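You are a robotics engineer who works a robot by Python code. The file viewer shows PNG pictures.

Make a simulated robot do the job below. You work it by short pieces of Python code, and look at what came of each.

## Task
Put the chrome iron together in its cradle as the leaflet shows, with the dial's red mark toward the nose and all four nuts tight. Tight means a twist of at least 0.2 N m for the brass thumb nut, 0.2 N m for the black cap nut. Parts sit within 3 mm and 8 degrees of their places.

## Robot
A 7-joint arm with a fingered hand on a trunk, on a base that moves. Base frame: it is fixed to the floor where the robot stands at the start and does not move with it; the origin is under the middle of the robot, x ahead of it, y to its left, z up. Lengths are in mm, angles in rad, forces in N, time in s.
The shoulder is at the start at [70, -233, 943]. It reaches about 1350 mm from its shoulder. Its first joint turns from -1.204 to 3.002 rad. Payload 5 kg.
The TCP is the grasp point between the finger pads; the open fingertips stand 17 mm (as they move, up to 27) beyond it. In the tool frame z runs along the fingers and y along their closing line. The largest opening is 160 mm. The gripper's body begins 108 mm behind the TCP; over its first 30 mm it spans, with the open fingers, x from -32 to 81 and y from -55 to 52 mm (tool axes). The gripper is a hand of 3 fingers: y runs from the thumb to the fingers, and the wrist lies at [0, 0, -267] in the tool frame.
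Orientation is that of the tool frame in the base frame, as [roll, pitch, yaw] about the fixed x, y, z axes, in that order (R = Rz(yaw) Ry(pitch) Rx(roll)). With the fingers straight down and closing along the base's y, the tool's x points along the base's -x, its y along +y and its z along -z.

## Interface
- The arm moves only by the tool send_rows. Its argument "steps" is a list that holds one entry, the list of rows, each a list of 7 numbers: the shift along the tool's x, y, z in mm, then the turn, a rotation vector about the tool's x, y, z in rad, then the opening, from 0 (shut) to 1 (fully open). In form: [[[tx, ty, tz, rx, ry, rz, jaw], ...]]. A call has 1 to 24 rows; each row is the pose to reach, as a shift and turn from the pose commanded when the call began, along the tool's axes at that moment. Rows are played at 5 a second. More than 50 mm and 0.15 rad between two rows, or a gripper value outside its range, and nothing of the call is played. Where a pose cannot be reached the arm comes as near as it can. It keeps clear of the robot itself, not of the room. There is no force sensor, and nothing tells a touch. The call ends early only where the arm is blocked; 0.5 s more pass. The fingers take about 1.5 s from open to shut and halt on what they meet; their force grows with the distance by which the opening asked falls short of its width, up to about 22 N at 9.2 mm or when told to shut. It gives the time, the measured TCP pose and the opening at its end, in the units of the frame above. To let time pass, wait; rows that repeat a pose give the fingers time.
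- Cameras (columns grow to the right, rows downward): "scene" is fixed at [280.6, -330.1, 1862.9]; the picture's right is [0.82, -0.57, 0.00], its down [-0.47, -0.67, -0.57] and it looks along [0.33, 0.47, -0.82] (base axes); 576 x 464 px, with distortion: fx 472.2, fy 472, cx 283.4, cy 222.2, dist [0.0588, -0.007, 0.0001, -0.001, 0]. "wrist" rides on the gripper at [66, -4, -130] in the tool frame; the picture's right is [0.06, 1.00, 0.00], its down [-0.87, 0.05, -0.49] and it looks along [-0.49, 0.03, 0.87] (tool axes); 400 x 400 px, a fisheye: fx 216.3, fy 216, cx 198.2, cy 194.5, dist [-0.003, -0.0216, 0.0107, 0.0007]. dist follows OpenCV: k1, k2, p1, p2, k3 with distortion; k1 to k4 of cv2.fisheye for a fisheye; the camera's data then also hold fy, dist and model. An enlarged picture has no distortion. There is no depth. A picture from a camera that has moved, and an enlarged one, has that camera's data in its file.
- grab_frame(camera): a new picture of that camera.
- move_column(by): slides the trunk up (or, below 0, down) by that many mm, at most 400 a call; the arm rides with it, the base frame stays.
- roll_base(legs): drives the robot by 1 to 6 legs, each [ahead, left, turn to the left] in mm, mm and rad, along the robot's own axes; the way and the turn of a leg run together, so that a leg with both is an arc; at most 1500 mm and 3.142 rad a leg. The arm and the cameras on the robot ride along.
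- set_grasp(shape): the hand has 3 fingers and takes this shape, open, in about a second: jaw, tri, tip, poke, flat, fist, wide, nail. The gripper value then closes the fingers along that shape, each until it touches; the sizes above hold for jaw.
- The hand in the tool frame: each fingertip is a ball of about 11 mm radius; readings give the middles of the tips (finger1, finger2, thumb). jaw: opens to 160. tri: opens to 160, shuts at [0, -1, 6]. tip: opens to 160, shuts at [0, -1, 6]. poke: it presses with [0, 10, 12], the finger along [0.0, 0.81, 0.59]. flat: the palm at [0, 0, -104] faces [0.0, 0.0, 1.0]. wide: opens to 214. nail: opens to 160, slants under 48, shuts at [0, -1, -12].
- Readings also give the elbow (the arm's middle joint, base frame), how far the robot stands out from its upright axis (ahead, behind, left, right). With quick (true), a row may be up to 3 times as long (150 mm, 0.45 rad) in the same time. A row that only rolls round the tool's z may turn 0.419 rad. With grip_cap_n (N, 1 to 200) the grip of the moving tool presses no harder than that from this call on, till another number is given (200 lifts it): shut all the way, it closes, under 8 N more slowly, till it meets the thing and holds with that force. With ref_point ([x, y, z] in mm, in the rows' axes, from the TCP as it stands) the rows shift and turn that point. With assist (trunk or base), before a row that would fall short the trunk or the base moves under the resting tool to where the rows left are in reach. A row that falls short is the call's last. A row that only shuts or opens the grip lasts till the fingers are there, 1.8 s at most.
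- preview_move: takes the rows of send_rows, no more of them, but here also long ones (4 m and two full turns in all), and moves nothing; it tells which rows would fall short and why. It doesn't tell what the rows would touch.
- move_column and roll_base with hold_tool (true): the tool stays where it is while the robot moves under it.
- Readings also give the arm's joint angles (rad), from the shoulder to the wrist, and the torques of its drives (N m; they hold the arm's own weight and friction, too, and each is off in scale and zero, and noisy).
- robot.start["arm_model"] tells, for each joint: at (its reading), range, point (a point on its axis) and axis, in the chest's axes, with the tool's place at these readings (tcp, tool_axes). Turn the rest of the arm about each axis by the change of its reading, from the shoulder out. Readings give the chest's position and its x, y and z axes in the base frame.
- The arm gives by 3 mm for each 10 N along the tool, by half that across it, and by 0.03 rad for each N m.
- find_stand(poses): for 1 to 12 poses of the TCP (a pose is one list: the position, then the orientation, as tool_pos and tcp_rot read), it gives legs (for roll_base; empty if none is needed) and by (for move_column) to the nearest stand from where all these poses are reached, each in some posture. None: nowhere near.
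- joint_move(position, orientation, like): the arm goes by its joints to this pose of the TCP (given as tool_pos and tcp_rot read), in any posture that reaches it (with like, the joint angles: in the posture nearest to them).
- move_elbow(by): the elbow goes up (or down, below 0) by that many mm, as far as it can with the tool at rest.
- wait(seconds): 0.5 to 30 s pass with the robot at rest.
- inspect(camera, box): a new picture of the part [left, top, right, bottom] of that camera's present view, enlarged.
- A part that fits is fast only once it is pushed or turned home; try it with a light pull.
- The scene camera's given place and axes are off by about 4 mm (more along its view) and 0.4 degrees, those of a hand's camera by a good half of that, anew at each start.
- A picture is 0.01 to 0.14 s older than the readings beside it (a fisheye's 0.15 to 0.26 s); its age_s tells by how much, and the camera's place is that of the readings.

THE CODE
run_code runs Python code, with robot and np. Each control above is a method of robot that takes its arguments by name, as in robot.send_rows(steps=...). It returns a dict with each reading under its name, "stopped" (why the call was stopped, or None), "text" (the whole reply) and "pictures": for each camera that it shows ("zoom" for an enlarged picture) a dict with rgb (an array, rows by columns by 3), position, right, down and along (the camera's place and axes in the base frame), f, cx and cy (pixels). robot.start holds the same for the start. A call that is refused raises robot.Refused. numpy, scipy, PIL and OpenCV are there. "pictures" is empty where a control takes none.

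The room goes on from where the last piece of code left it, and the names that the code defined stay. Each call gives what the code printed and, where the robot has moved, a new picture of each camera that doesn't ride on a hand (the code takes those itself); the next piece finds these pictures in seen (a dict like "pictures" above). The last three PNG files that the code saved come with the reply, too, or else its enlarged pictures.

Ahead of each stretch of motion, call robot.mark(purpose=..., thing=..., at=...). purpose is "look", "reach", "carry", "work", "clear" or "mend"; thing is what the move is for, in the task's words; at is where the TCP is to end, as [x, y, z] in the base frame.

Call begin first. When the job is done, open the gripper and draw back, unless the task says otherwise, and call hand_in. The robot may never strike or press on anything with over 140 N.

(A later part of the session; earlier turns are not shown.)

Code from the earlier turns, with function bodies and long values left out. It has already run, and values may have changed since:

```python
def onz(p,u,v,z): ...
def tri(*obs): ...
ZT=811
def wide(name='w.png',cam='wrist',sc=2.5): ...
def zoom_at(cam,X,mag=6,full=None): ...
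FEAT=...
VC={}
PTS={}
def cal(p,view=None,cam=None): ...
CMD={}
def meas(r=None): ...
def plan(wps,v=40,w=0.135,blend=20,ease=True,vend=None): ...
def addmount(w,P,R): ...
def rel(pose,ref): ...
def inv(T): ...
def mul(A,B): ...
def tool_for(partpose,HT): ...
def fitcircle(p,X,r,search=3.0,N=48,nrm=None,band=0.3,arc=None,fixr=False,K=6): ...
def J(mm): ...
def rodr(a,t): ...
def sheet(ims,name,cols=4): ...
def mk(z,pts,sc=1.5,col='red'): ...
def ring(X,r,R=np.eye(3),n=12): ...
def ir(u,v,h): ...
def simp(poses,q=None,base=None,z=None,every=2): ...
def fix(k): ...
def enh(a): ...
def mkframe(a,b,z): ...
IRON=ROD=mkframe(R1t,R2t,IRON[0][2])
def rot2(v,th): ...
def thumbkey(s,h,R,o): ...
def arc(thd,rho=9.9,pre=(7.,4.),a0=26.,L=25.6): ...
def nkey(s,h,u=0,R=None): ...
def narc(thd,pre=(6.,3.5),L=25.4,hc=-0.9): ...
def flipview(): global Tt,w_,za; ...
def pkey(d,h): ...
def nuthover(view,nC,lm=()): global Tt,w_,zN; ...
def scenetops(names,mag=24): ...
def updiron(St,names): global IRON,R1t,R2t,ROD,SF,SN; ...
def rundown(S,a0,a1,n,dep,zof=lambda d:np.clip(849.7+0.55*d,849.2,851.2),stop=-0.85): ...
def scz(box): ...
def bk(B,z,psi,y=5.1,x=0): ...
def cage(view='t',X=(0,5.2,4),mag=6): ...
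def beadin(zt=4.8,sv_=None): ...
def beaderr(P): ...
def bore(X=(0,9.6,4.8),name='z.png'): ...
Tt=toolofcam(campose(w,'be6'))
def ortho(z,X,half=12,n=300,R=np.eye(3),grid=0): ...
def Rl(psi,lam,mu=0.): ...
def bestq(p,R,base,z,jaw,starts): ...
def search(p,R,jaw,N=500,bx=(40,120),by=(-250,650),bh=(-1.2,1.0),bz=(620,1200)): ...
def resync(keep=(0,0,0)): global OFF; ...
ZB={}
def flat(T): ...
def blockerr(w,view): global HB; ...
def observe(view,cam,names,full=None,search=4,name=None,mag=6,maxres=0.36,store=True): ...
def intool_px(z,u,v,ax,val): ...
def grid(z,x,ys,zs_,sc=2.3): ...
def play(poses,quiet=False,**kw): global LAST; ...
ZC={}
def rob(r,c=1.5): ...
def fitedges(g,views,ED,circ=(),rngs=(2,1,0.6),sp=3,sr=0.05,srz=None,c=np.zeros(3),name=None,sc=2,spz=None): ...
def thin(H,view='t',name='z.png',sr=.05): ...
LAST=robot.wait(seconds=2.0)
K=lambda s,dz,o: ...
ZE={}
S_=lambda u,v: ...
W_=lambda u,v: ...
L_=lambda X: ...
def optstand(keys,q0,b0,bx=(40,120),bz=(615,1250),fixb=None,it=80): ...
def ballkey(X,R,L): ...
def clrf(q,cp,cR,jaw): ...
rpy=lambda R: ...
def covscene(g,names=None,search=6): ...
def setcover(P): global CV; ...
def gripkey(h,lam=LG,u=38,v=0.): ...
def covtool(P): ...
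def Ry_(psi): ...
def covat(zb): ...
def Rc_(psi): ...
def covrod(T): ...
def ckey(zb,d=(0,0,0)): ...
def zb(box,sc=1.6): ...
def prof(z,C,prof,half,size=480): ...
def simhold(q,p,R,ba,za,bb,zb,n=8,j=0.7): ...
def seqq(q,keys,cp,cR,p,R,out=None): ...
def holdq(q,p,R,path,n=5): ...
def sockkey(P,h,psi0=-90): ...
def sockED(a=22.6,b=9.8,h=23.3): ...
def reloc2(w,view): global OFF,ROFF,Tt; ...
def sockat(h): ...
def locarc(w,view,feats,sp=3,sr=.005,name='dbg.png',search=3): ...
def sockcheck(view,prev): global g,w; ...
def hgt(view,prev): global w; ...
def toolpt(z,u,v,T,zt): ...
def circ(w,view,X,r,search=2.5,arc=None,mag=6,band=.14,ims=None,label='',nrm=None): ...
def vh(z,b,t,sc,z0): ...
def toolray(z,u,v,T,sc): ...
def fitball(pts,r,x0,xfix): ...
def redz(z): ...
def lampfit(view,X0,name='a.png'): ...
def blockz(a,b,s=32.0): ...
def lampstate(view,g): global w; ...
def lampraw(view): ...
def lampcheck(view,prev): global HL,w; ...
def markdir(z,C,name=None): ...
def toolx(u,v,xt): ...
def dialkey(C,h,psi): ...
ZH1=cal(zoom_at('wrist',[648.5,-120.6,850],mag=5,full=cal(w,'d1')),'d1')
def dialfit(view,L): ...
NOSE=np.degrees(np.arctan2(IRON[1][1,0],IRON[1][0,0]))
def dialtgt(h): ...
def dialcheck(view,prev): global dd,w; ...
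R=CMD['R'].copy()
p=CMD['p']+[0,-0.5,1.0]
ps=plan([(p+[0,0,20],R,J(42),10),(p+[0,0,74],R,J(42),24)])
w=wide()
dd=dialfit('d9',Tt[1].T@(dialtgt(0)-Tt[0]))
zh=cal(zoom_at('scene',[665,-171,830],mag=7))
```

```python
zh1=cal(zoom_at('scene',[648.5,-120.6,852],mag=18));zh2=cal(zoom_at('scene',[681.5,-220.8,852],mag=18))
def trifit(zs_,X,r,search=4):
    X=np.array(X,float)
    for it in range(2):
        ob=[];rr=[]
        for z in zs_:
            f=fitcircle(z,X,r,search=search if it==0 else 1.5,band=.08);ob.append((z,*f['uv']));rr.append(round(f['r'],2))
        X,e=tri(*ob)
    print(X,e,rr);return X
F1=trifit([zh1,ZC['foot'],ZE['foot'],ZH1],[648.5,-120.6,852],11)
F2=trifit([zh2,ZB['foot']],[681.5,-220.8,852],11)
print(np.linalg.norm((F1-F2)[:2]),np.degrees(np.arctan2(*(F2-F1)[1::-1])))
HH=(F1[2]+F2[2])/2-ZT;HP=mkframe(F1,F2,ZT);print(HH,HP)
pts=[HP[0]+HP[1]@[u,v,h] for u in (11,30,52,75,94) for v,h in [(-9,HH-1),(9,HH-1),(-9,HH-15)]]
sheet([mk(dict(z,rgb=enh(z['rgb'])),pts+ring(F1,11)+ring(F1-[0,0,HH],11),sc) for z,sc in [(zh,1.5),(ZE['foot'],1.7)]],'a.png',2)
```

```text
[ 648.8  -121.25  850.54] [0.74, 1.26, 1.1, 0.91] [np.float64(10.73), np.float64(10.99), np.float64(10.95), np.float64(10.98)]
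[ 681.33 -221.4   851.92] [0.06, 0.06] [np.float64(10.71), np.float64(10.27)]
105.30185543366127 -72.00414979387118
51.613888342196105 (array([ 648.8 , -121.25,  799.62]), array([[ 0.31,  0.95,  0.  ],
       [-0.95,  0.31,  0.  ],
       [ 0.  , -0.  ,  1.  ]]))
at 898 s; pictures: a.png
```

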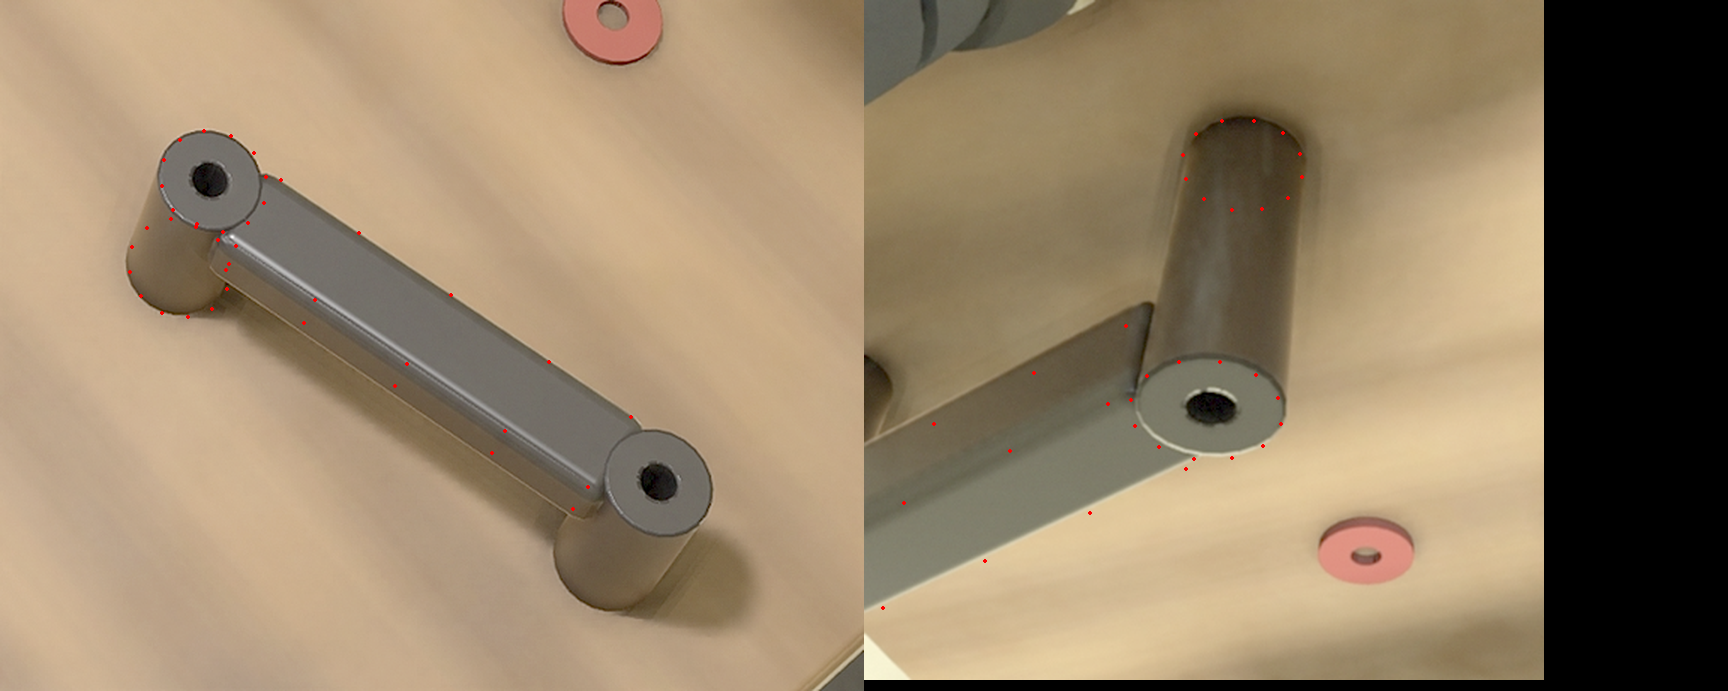

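```python
HH=50.5;F1=onz(zh1,*fitcircle(zh1,F1,10.75,search=1.5,band=.08)['uv'],ZT+HH);F2=onz(zh2,*fitcircle(zh2,F2,10.75,search=1.5,band=.08)['uv'],ZT+HH);print(F1,F2,np.linalg.norm(F1-F2))
HP=mkframe(F1,F2,ZT);HM={'f1':([0,0,HH],10.85),'f2':([105.55,0,HH],10.85)}
def handkey(P,h,lam,u=52.8):
    Rg=Rl(np.degrees(np.arctan2(P[1][1,0],P[1][0,0])),lam);return fix((P[0]+P[1]@[u,0,h]+12.5*Rg[:,2],Rg))
OFF=np.array([2.5,0,-1.3]);ROFF=np.eye(3)
for lam in (0,-6):
    kh=handkey(HP,41+42,lam);kg=handkey(HP,41,lam)
    ps=plan([([545,60,945],None,J(42),35),([600,-130,925],kh[1],None,45),(kh[0]+[-4,0,12],kh[1],None,32),(kh[0],kh[1],None,15)])
    q=simp(ps,every=0);simp([(kg[0],kg[1],J(42))],q)
```

```text
[ 648.67 -120.48  850.12] [ 681.85 -221.08  850.12] 105.93028388132116
worst {'shelf': 24, 'wall': 143, 'rods': 73, 'table': 109, 'back': 324, 'cover': 121, 'm': 27}
0 [ 663. -171.  829.] [ 2.47  0.46 -2.2   1.95 -1.13  0.67 -0.88] {'shelf': 19, 'wall': 143, 'rods': 257, 'table': 67, 'back': 342, 'cover': 205, 'm': 33} [ 289. -388. 1289.]
worst {'shelf': 19, 'wall': 143, 'rods': 257, 'table': 67, 'back': 342, 'cover': 205, 'm': 33}
worst {'shelf': 44, 'wall': 142, 'rods': 73, 'table': 109, 'back': 324, 'cover': 121, 'm': 29}
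0 [ 662. -169.  829.] [ 2.44  0.5  -2.19  1.92 -1.11  0.73 -0.91] {'shelf': 31, 'wall': 142, 'rods': 266, 'table': 67, 'back': 341, 'cover': 209, 'm': 35} [ 285. -408. 1273.]
worst {'shelf': 31, 'wall': 142, 'rods': 266, 'table': 67, 'back': 341, 'cover': 209, 'm': 35}
at 898 s; pictures: none, as the robot has not moved
```

```python
LH=-6
robot.mark(purpose='reach',thing='handle',at=[665,-170,828])
play(ps+[ps[-1]]*2)
def handfit(view,g,name='a.png',search=3):
    ims=[];ob=[]
    for n,(L,r) in HM.items():
        X=g[0]+g[1]@np.array(L,float);c=circ(w,view,X,r,search=search,band=.06,mag=5,ims=ims,label=n,nrm=g[1][:,2]);ob.append(c)
    sheet(ims,name,2);return ob
w=wide();addmount(w,*meas());VC['h1']=np.zeros(6);reloc2(w,'h1')
ob=handfit('h1',HP);print([c[0] for c in ob],np.linalg.norm(ob[0][0]-ob[1][0]))
```

```text
t 900.9 pos [664.1, -172.1, 869.8] rot [3.137, 0.108, -1.244] open 40.7 stopped None
  q [ 2.5   0.48 -2.19  1.87 -1.14  0.81 -0.96] elbow [270.2, -391.4, 1293.0] base [76.7, 188.7, -0.376] chest z 898.9 shelf: 109.0 91.0 95.0
  err [ 1.8  -2.72 -1.69] [0.1  0.31 0.5 ] {'shelf': 46, 'wall': 141, 'rods': 267, 'table': 110, 'back': 337, 'cover': 220}
true-cmd [ 1.   -1.4  -1.32] [0.16 0.19 0.49]
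[array([ 648.41, -120.49,  850.12]), array([ 682.17, -222.09,  850.12])] 107.06385435761793
at 901 s; pictures: scene, w.png, a.png
```

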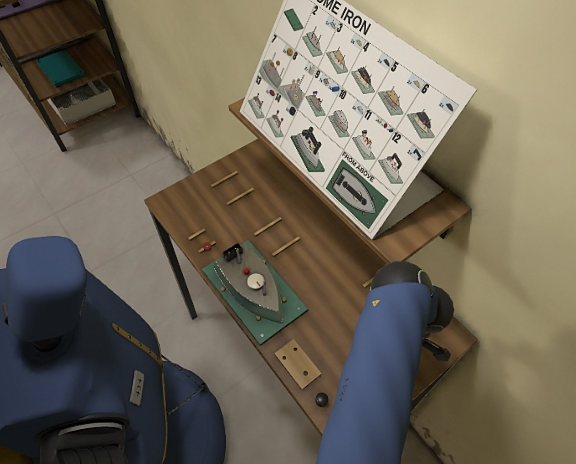

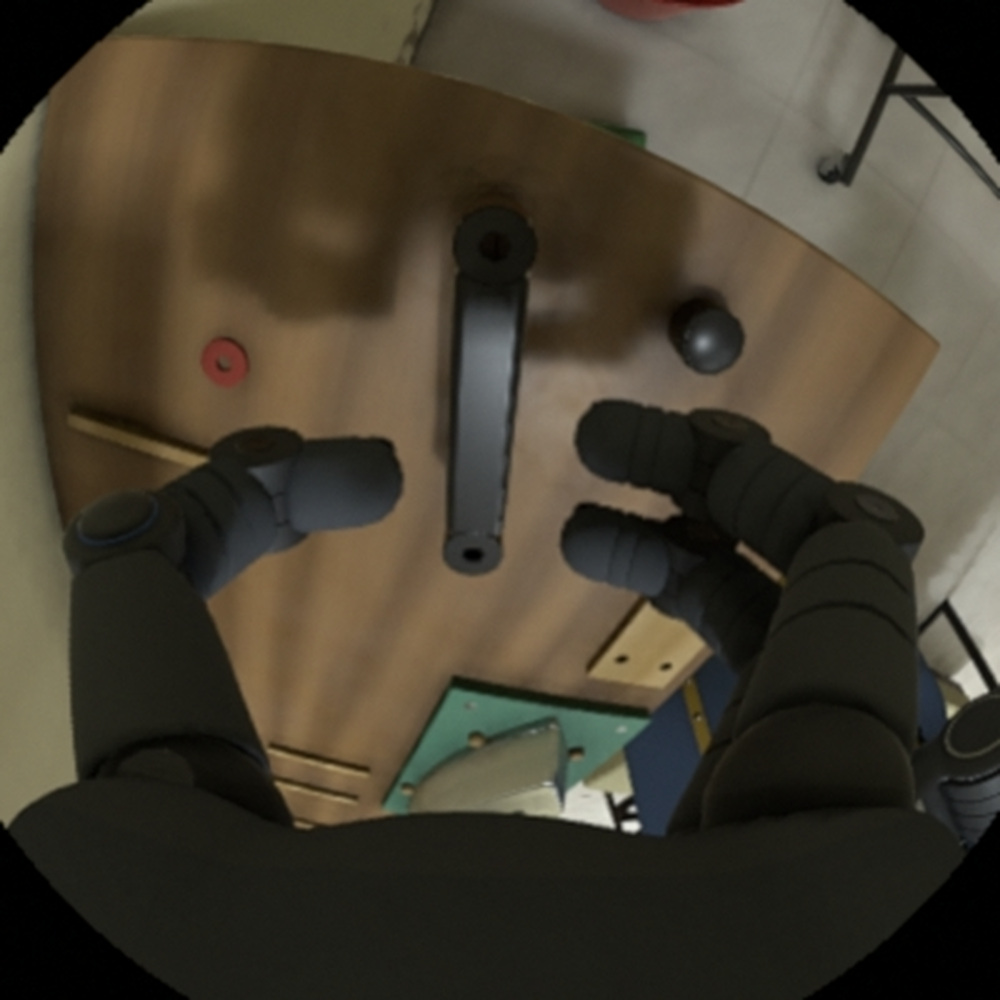

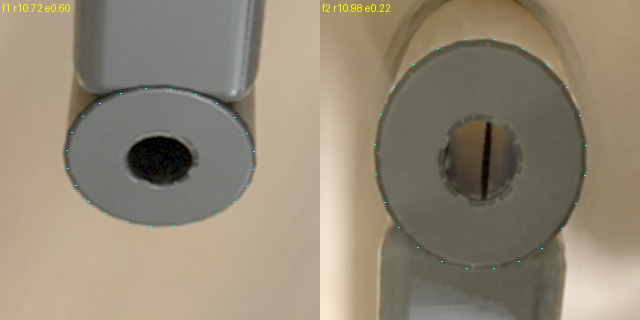

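```python
ZW2=cal(zoom_at('wrist',[765,-133,802],mag=10,full=cal(w,'h1')),'h1');ZK2b=cal(zoom_at('wrist',[593,-220,812],mag=8,full=cal(w,'h1')),'h1')
def solveh(ob,s=105.6,z0=850.):
    f=lambda zt:np.linalg.norm(onz(ob[0][2],*ob[0][3],zt)-onz(ob[1][2],*ob[1][3],zt));zt=z0+(s-f(z0))/(f(z0+1)-f(z0));return [onz(c[2],*c[3],zt) for c in ob]
HH=51.3;HM={'f1':([0,0,HH],10.85),'f2':([105.6,0,HH],10.85)}
a,b=solveh(ob);print(a,b);HP1=mkframe(a,b,a[2]-HH)
kg=handkey(HP1,41.5,LH);print(kg[0])
ps=plan([(kg[0]+[0,0,18],kg[1],None,14),(kg[0],kg[1],J(36),10)]);play(ps+[ps[-1]]*2)
w=wide();addmount(w,*meas());VC['h2']=np.zeros(6);reloc2(w,'h2')
ob=handfit('h2',HP1);a,b=solveh(ob);HP2=mkframe(a,b,a[2]-HH);print('balls in handle',rel((Tt[0]-12.5*Tt[1][:,2],Tt[1]),HP2)[0],np.degrees(np.arctan2(*(HP2[1].T@Tt[1])[1::-1,0])))
```

```text
[ 649.   -122.2   852.06] [ 682.29 -222.42  852.06]
[ 664.24 -169.67  831.15]
t 902.5 pos [666.4, -170.6, 829.0] rot [-3.141, 0.105, -1.252] open 35.7 stopped None
  q [ 2.45  0.49 -2.2   1.91 -1.1   0.74 -0.91] elbow [283.2, -395.5, 1275.8] base [76.7, 188.7, -0.376] chest z 899.1 shelf: 91.0 85.0 98.0
  err [ 2.16 -0.93 -2.15] [0.18 0.17 0.38] {'shelf': 31, 'wall': 138, 'rods': 266, 'table': 69, 'back': 341, 'cover': 210}
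true-cmd [ 2.12 -1.01 -1.21] [0.16 0.13 0.23]
balls in handle [52.12  0.37 41.46] -0.13416388798526255
at 902 s; pictures: scene, w.png, a.png
```

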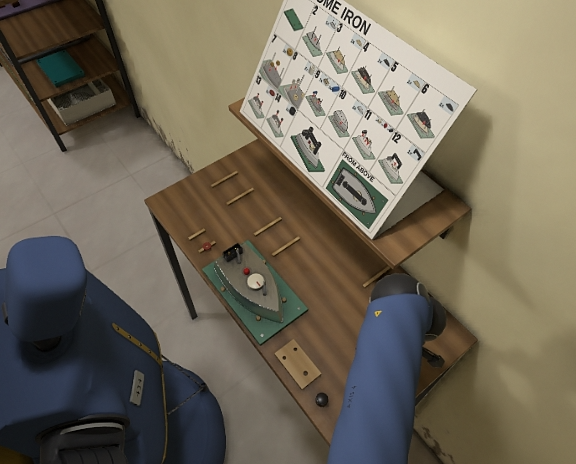

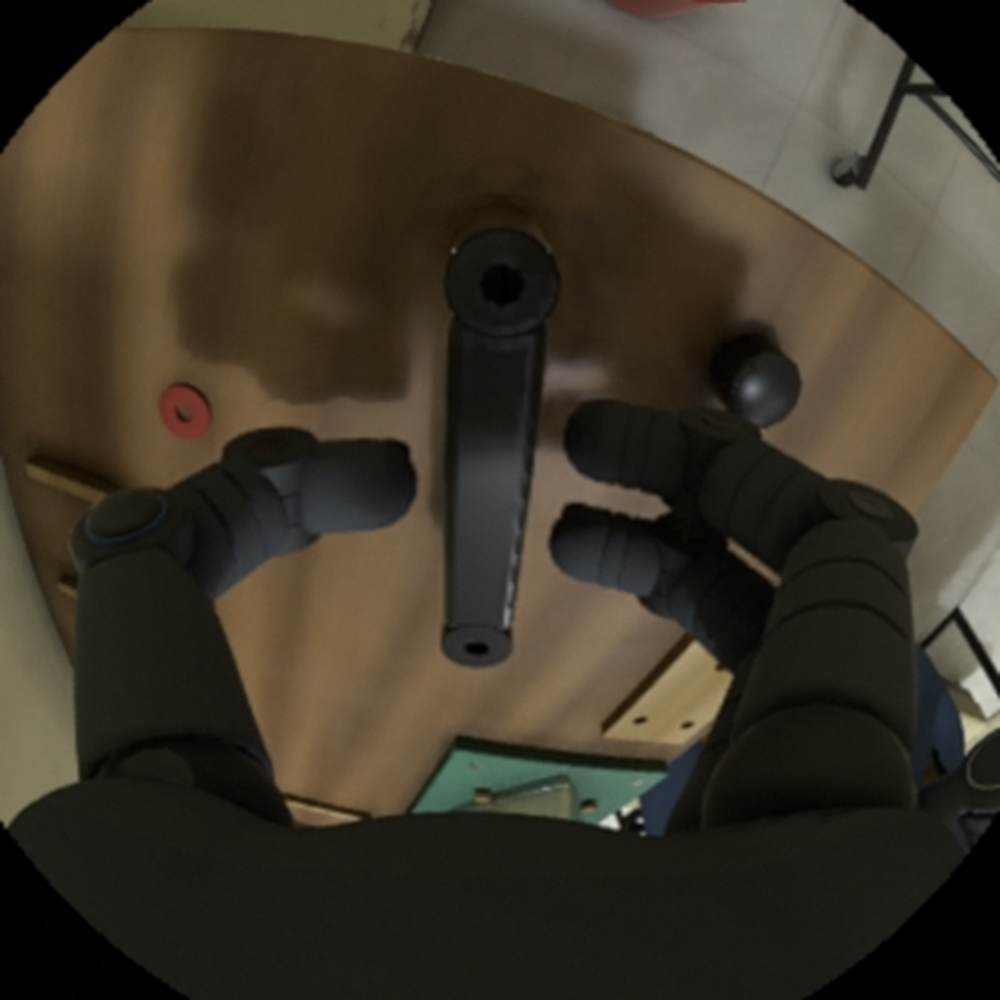

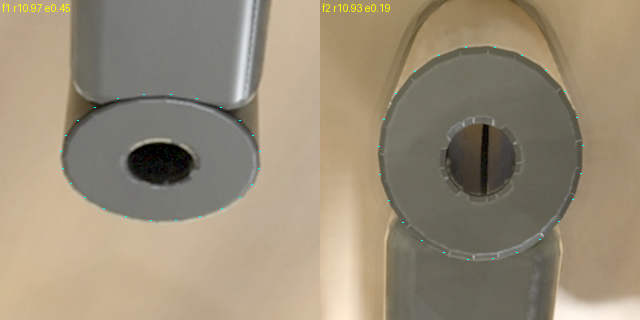

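```python
HHd=mul(inv(Tt),HP2)
def arcED(c,r,a0,a1,n): return [(np.array(c,float)+[r*np.cos(a),r*np.sin(a),0],np.array([-np.sin(a),np.cos(a),0])) for a in np.radians(np.linspace(a0,a1,n))]
HED=arcED([0,0,HH],10.95,40,320,22)+arcED([105.6,0,HH],10.95,-140,140,22)+arcED([105.6,0,0],10.95,-70,70,16)
def handpose(view,H,name='a.png',rngs=(1.5,.8,.5)):
    g0=mul(Tt,H);fc=cal(w,view)
    zs_=[cal(zoom_at('wrist',g0[0]+g0[1]@np.array(L,float),mag=5,full=fc),view) for L in ([0,0,HH],[105.6,0,HH*.7])]
    g=fitedges(g0,zs_,HED,sr=.02,srz=.03,c=np.array([52.8,0,41.]),name=name,rngs=rngs);print('in hand change',rel(g,g0));return g
g=handpose('h2',HHd,'b.png');print('tilt on table',np.degrees(rpy(g[1])));TILT0=np.degrees(rpy(g[1]))[:2]
R=CMD['R'].copy();p=CMD['p'].copy()
play([(p,R,J(28)),(p,R,J(20)),(p,R,J(6)),(p,R,J(6)),(p,R,J(6))],grip_cap_n=14);print(LAST['fingertips'])
robot.mark(purpose='carry',thing='handle',at=[float(x) for x in ir(52.8,0,67)])
play([(p+[0,0,dz],R,J(6)) for dz in [2,6,12,19,24,26,26]])
w=wide();addmount(w,*meas());VC['h3']=np.zeros(6);reloc2(w,'h3');g=handpose('h3',HHd);print(np.degrees(rpy(g[1])));HHd=mul(inv(Tt),g)
```

```text
edges 54 inl 52 circ [] sd [0.03 0.03 0.07] [0.05 0.07 0.03]
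in hand change (array([-0.29, -0.03, -0.1 ]), array([-0.01,  0.2 ,  0.01]))
tilt on table [ -0.01   0.2  -71.74]
t 904.7 pos [666.7, -170.4, 829.0] rot [-3.141, 0.104, -1.252] open 18.2 stopped None
  q [ 2.45  0.49 -2.2   1.91 -1.1   0.74 -0.91] elbow [283.2, -395.5, 1275.8] base [76.7, 188.7, -0.376] chest z 899.2 shelf: 91.0 85.0 98.0
  err [ 2.46 -0.73 -2.15] [0.13 0.15 0.38] {'shelf': 31, 'wall': 138, 'rods': 266, 'table': 70, 'back': 341, 'cover': 210}
[[14.5, 19.3, -12.4], [-14.7, 19.5, -11.9], [-0.2, -19.5, -13.7]]
t 906.2 pos [667.3, -172.1, 856.2] rot [-3.141, 0.104, -1.252] open 17.3 stopped None
  q [ 2.48  0.49 -2.19  1.88 -1.13  0.78 -0.94] elbow [276.8, -395.0, 1290.5] base [76.7, 188.7, -0.376] chest z 899.1 shelf: 101.0 88.0 97.0
  err [ 3.06 -2.43 -0.95] [0.13 0.15 0.38] {'shelf': 41, 'wall': 137, 'rods': 268, 'table': 96, 'back': 339, 'cover': 217}
true-cmd [ 3.46 -1.17 -1.53] [0.15 0.11 0.31]
edges 39 inl 39 circ [] sd [0.04 0.08 0.16] [0.16 0.17 0.03]
in hand change (array([ 0.22,  1.17, -1.09]), array([ 0.29, -0.44, -0.67]))
[  0.31  -0.45 -72.34]
at 906 s; pictures: scene, b.png, w.png, a.png
```

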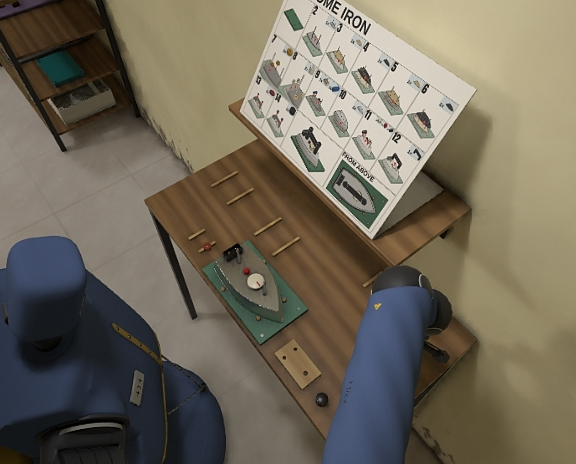

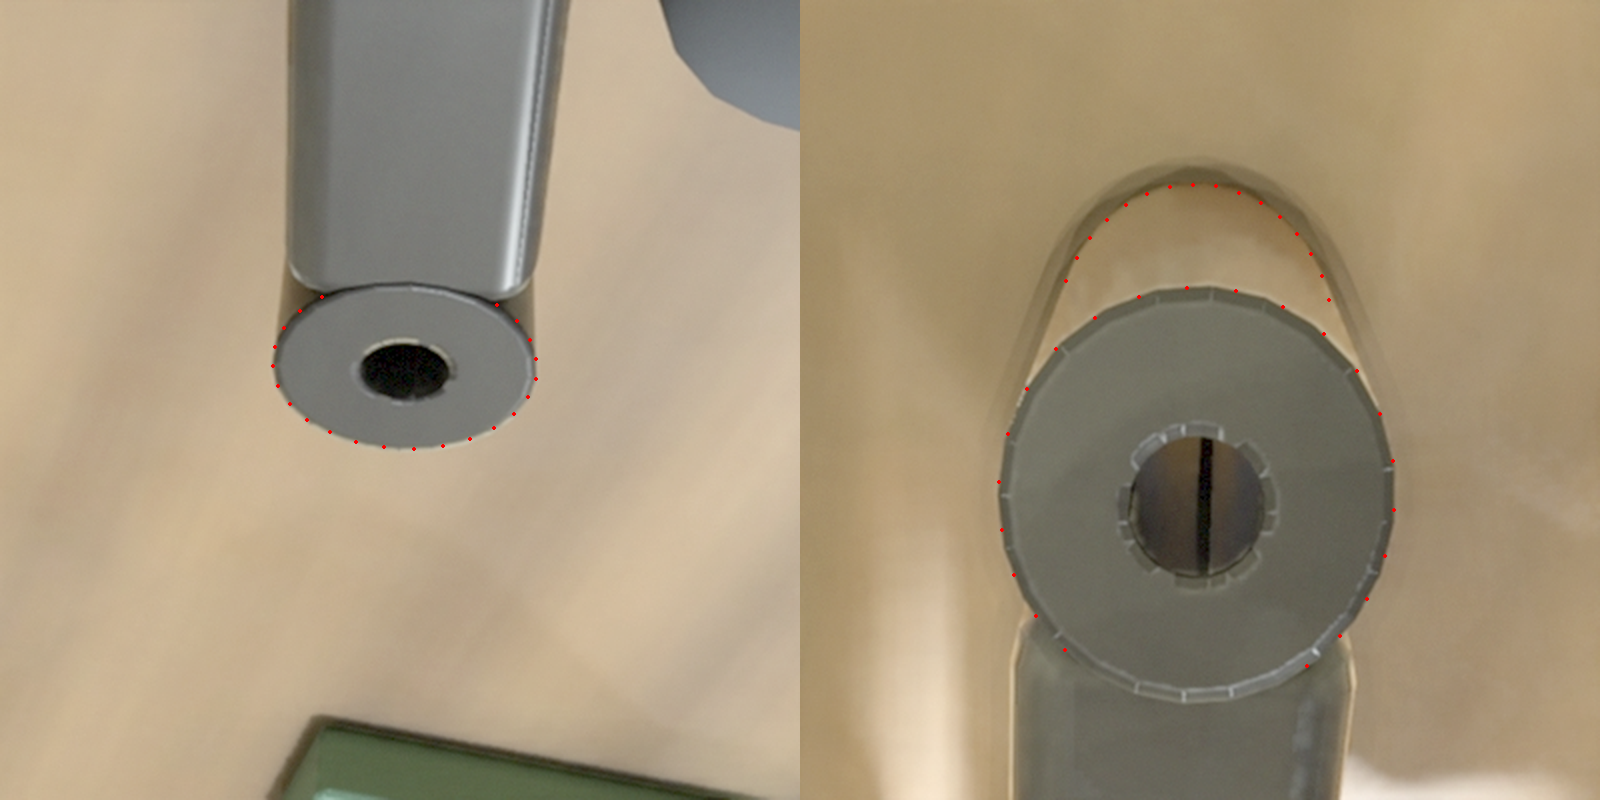

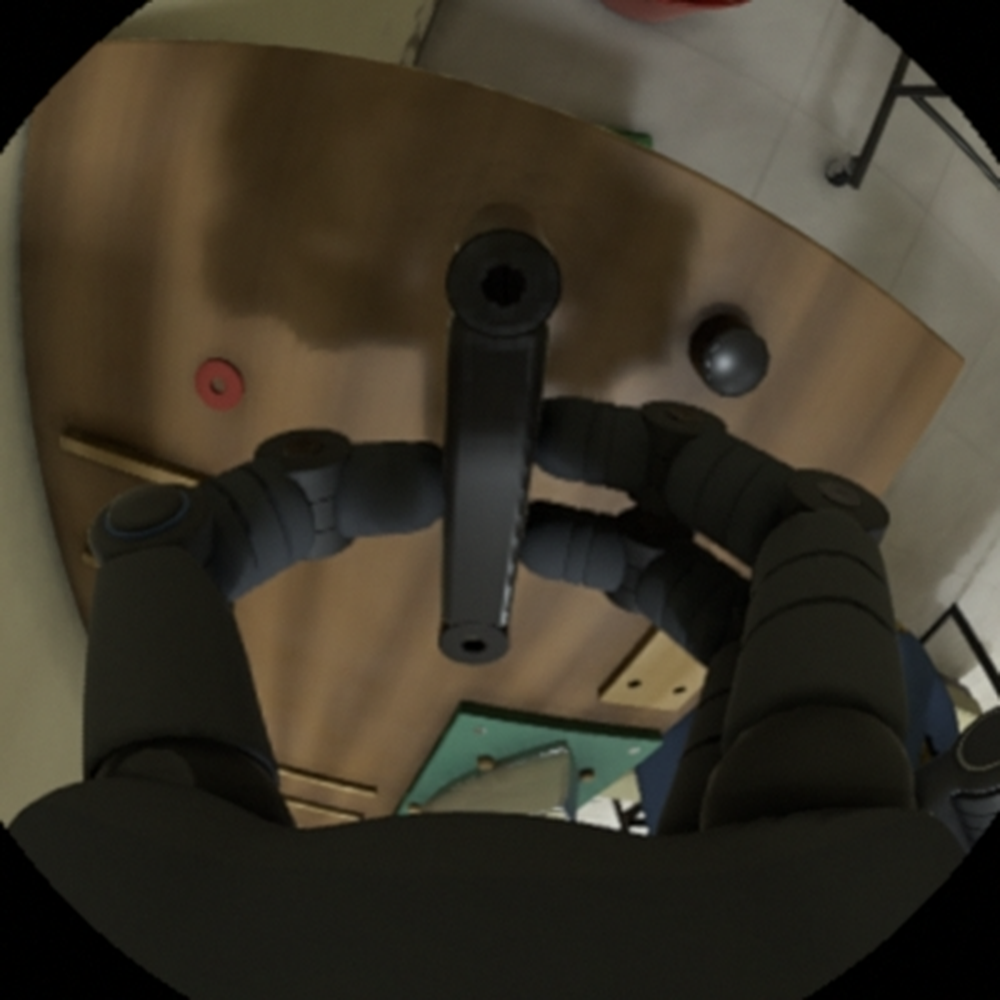

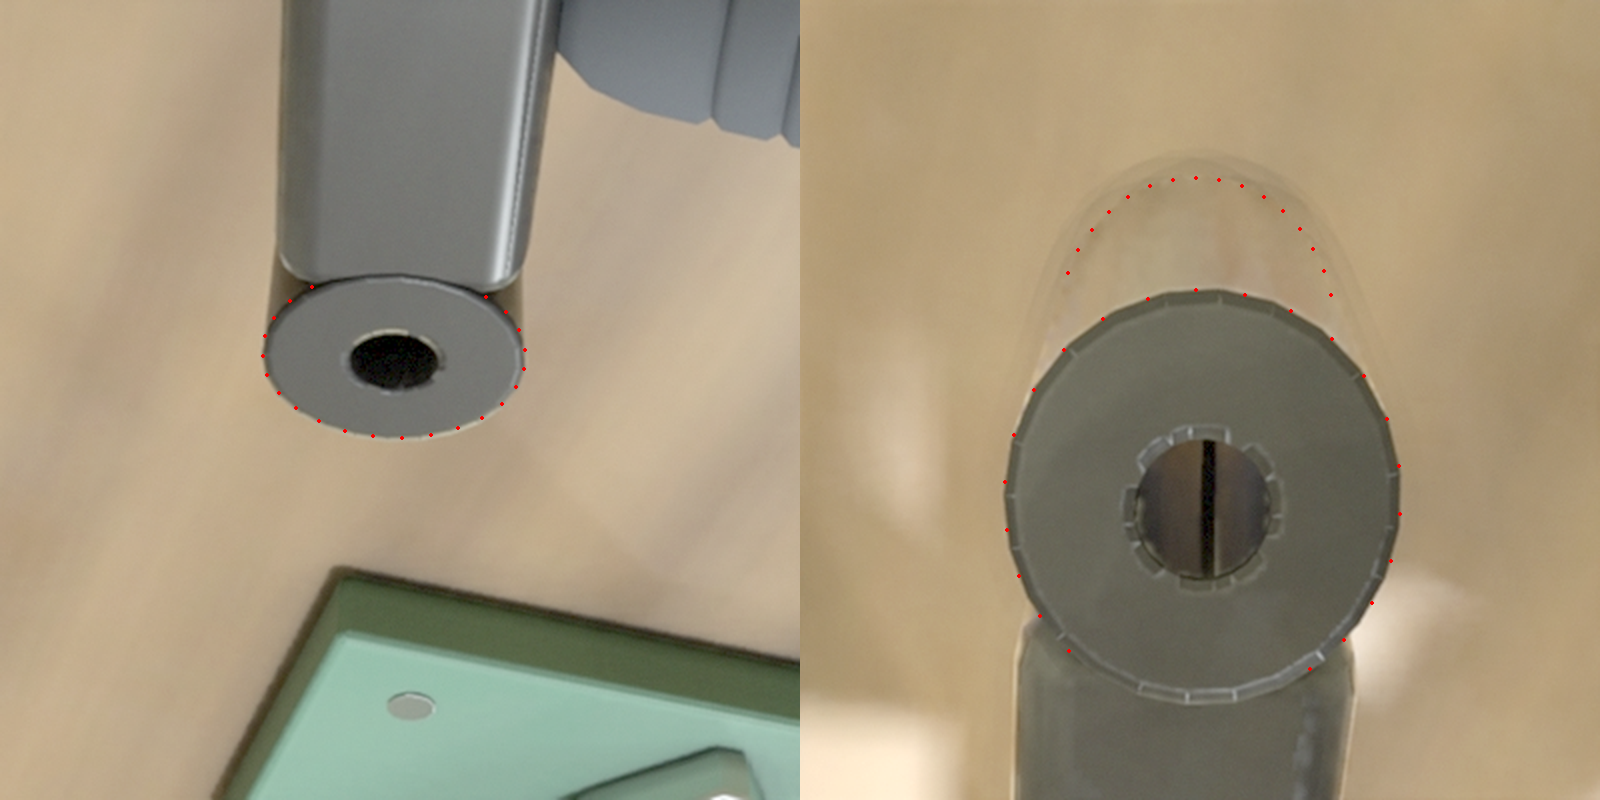

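```python
def handat(h,du=0,dv=0): return (np.r_[IRON[0][:2],921.35+h]+IRON[1]@[du,dv,0],IRON[1])
OFF=np.array([0.8,-1.5,-0.8]);ROFF=rodr([1,0,0],np.radians(0.3))
k=fix(tool_for(handat(12,35,22),HHd));print(k[0],rpy(k[1]))
ps=plan([([635,-155,905],None,None,28),([590,-70,960],k[1],None,36),(k[0]+[3,-25,3],k[1],None,36),(k[0],k[1],None,18)])
simp(ps,every=0)
for p_,R_,j in ps: print(mul((p_+OFF,R_),HHd)[0].round(),end='')
play(ps+[ps[-1]]*2)
w=wide();addmount(w,*meas());VC['h4']=np.zeros(6)
locarc(w,'h4',dict(R2=None,R1=None,scrF=None,scrN=None,lampP=None,spF=None,spN=None),search=3,sp=2,sr=.004)
g=handpose('h4',HHd);print(rel(g,handat(0)))
```

```text
[552.45 117.62 963.87] [3.137282129178297, 0.10688562378320143, -1.5188850682154098]
worst {'shelf': 31, 'wall': 157, 'rods': 82, 'table': 106, 'back': 326, 'cover': 144, 'm': 28}
[ 643. -120.  837.][ 630. -113.  859.][ 618. -100.  879.][608. -74. 895.][599. -48. 912.][589. -21. 927.][582.  11. 931.][575.  44. 932.][568.  76. 933.][561. 109. 935.][555. 140. 936.][552. 158. 934.][551. 167. 933.]t 909.5 pos [554.7, 115.0, 962.7] rot [3.137, 0.117, -1.515] open 17.1 stopped None
  q [ 2.54  0.31 -1.73  2.03 -1.06  0.9  -0.06] elbow [294.5, -297.2, 1346.5] base [76.7, 188.7, -0.376] chest z 899.2 shelf: 236.0 142.0 112.0
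  err [ 2.25 -2.62 -1.17] [0.58 0.05 0.22] {'shelf': 64, 'wall': 234, 'rods': 87, 'table': 202, 'back': 348, 'cover': 145}
loc ['R2', 'R1', 'scrF', 'scrN', 'spN'] res [0.3 3.9 0.9 2.6 7.5] corr [-1.85 -1.33  0.49] [-0.   -0.42 -0.52] sd [0.34 0.29 0.47]
true-cmd [ 1.22 -2.91 -0.64] [ 0.62 -0.4  -0.22]
edges 59 inl 54 circ [] sd [0.03 0.03 0.06] [0.05 0.07 0.03]
in hand change (array([0.12, 0.01, 0.13]), array([-0.12, -0.1 , -0.04]))
(array([36.4 , 22.78, 12.56]), array([ 0.29,  0.2 , -0.26]))
at 909 s; pictures: scene, w.png, dbg.png, a.png
```

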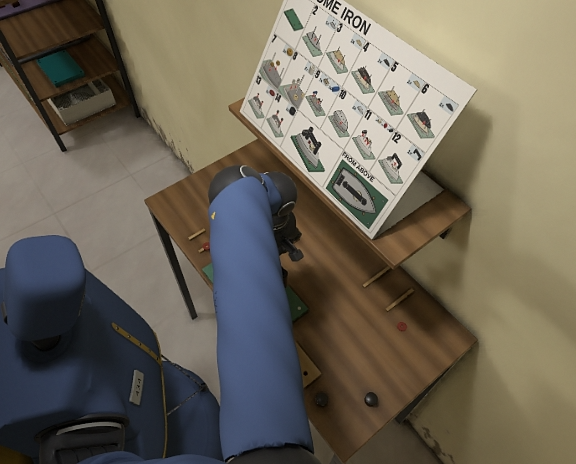

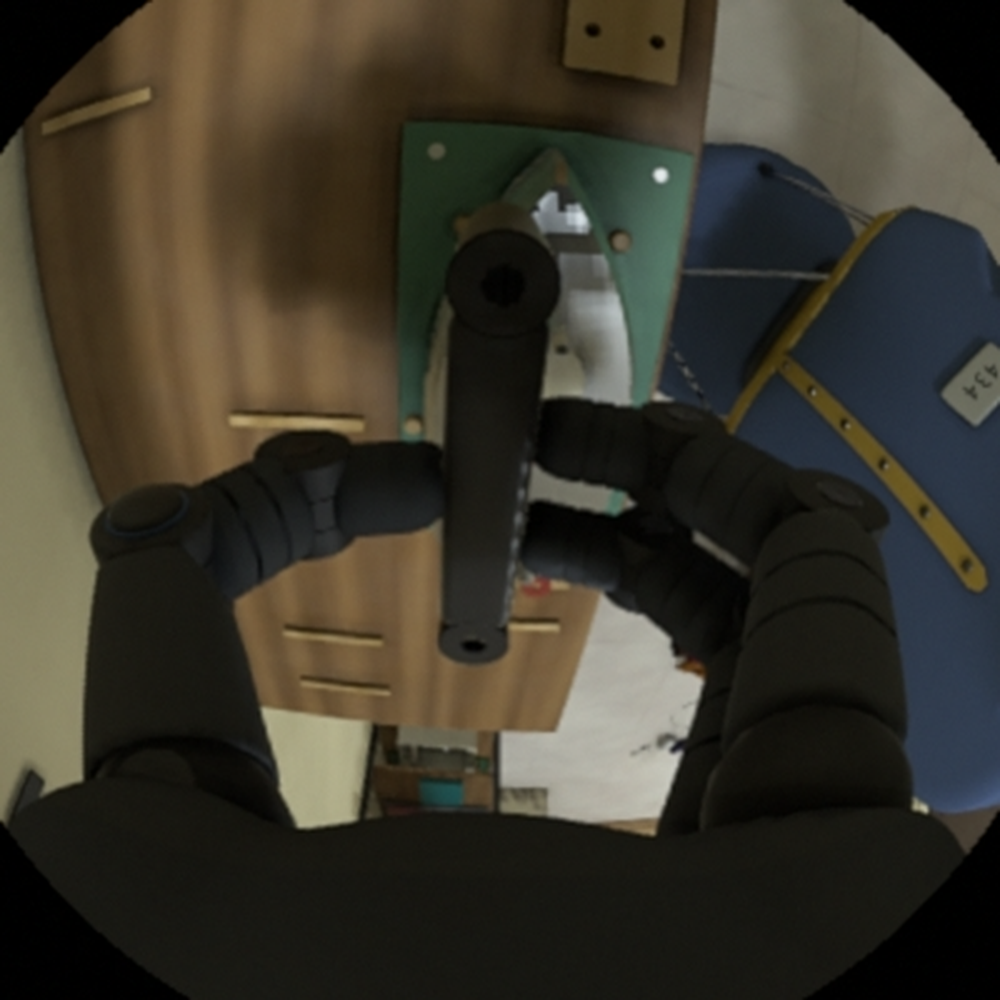

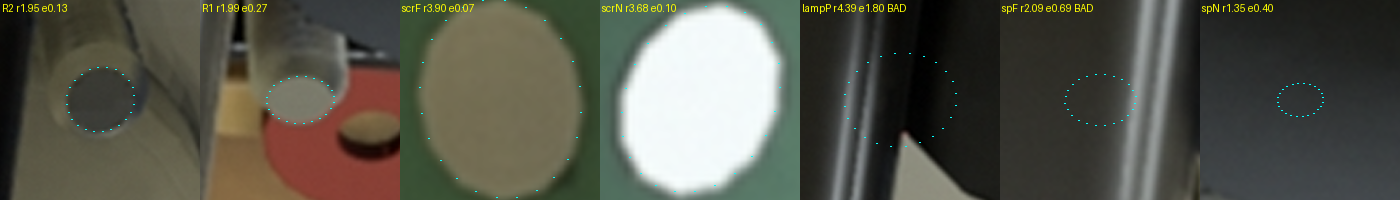

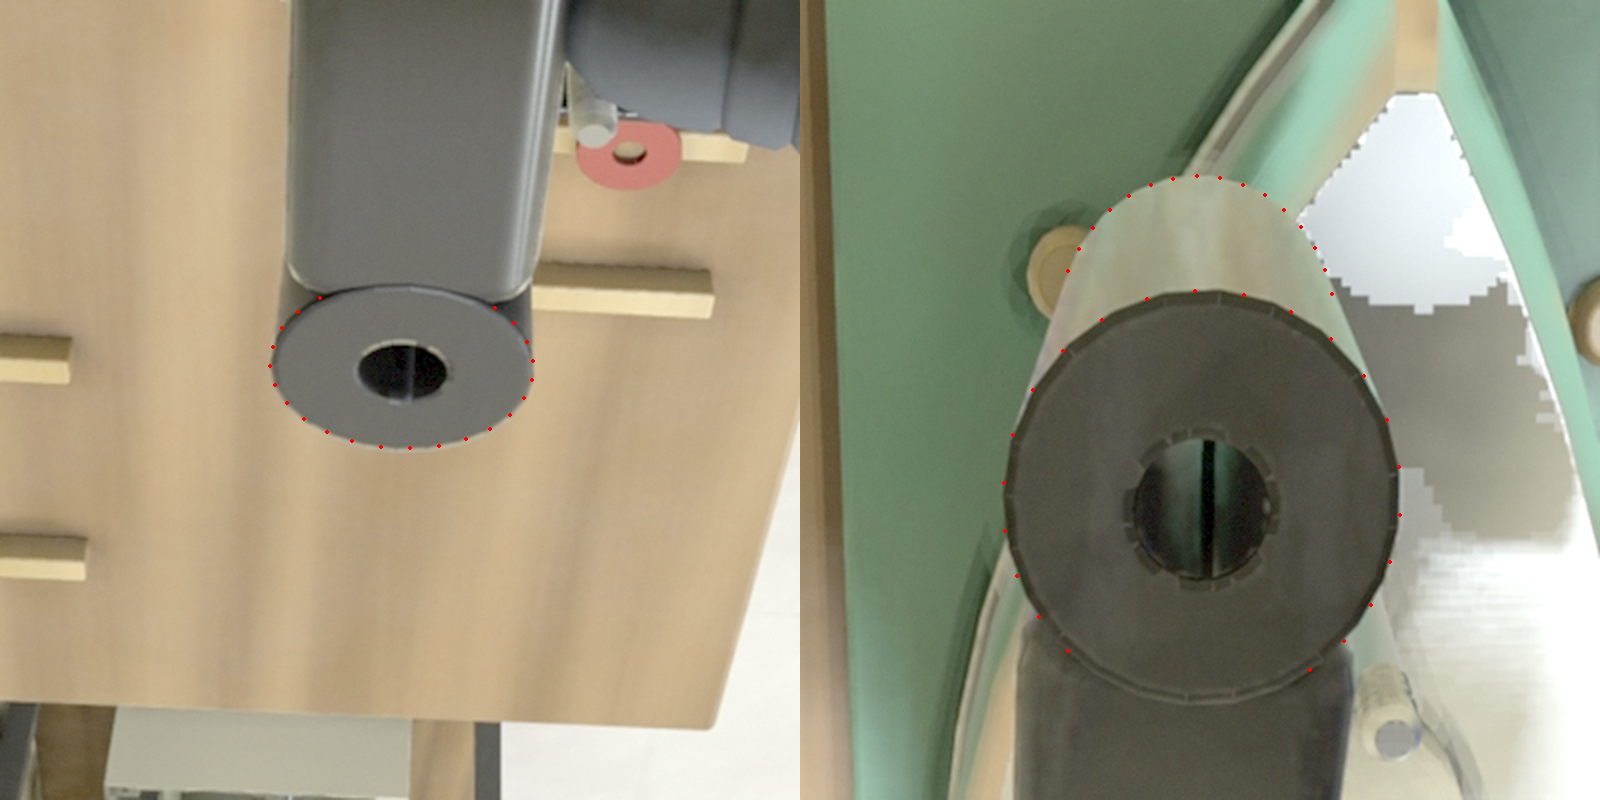

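```python
HHd=mul(inv(Tt),g)
VC['h4']=np.r_[VC['h4'][:3],0,0,0]*0
locarc(w,'h4',dict(R2=None,R1=None),search=3,sp=2,sr=.002)
ims=[]
for n,X,r,arc in [('sF',PTS['scrF'],3.85,None),('sN',PTS['scrN'],3.8,None),('b1',np.r_[PTS['bh1'][:2],808.8],4.06,None),('b2',np.r_[PTS['bh2'][:2],808.8],4.06,None),('wsh',PTS['wash2'],11,(0.2,2.9))]:
    c=circ(w,'h4',X,r,search=4,ims=ims,label=n,arc=arc,band=.14 if r<8 else .06);PTS[n]=c[0].copy();FEAT[n]=(c[0].copy(),c[1]);print(n,c[0]-X,c[1])
sheet(ims,'b.png',5)
g=mul(Tt,HHd);print(rel(g,handat(0)))
k=fix(tool_for(handat(5),HHd));k=(k[0]+[0.5,0,0],k[1])
ps=plan([(k[0]+[0,0,6],k[1],None,16),(k[0],k[1],None,4)]);play(ps+[ps[-1]]*2)
def handcheck(view,prev,lm=('sF','sN','b1','b2')):
    global w,g
    w=wide();addmount(w,*meas());VC[view]=np.r_[0,0,0,VC[prev][3:]]
    locarc(w,view,{n:None for n in lm},search=3,sp=2,sr=.0025)
    g=handpose(view,HHd);r=rel(g,handat(0));e=[IRON[1].T@(g[0]+g[1]@[u,0,0]-PTS[n]) for u,n in [(0,'R1'),(105.6,'R2')]];print('rel',r,'\nfeet',e,LAST['joint torques']);return e
e=handcheck('h5','h4')
```

```text
loc ['R2', 'R1'] res [0.4 0.5] corr [-0.57 -0.46 -1.22] [-0.07  0.06 -0.42] sd [0.48 0.44 0.35]
true-cmd [ 1.31 -2.2  -2.36] [ 0.55  0.09 -0.12]
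sF [-1.37  0.35  0.  ] 3.8889376770200172
sN [-0.83  1.23  0.  ] 3.653063934036841
b1 [-2.09  4.02  0.  ] 3.953178558415501
b2 [-2.11  4.1   0.  ] 3.974019781672706
wsh [0.54 1.78 0.  ] 10.935680521094165
(array([35.71, 22.56, 10.79]), array([-0.2 ,  0.16, -0.16]))
t 911.1 pos [531.2, 150.3, 957.3] rot [3.138, 0.113, -1.511] open 17.1 stopped None
  q [ 2.54  0.28 -1.67  2.07 -1.03  0.89  0.04] elbow [305.4, -277.4, 1348.4] base [76.7, 188.7, -0.376] chest z 899.0 shelf: 250.0 157.0 134.0
  err [ 2.3  -2.11 -0.92] [0.5  0.19 0.29] {'shelf': 86, 'wall': 256, 'rods': 98, 'table': 197, 'back': 351, 'cover': 141}
loc ['sF', 'sN', 'b2'] res [1.  1.  7.6] corr [-1.2  -0.43 -4.07] [ 0.13 -0.07 -0.59] sd [1.13 0.8  0.81]
true-cmd [ 1.28 -0.86 -3.69] [ 0.54  0.2  -0.45]
edges 58 inl 53 circ [] sd [0.03 0.03 0.06] [0.05 0.07 0.03]
in hand change (array([-0.  ,  0.04, -0.05]), array([-0.02, -0.  , -0.04]))
rel (array([-1.32,  0.8 ,  3.63]), array([-0.13, -0.  , -0.37])) 
feet [array([-1.32,  0.8 ,  3.62]), array([-1.26,  0.12,  3.63])] [31.22, 5.72, 12.66, -14.79, 0.42, -0.01, -0.23]
at 911 s; pictures: scene, w.png, dbg.png, a.png
```

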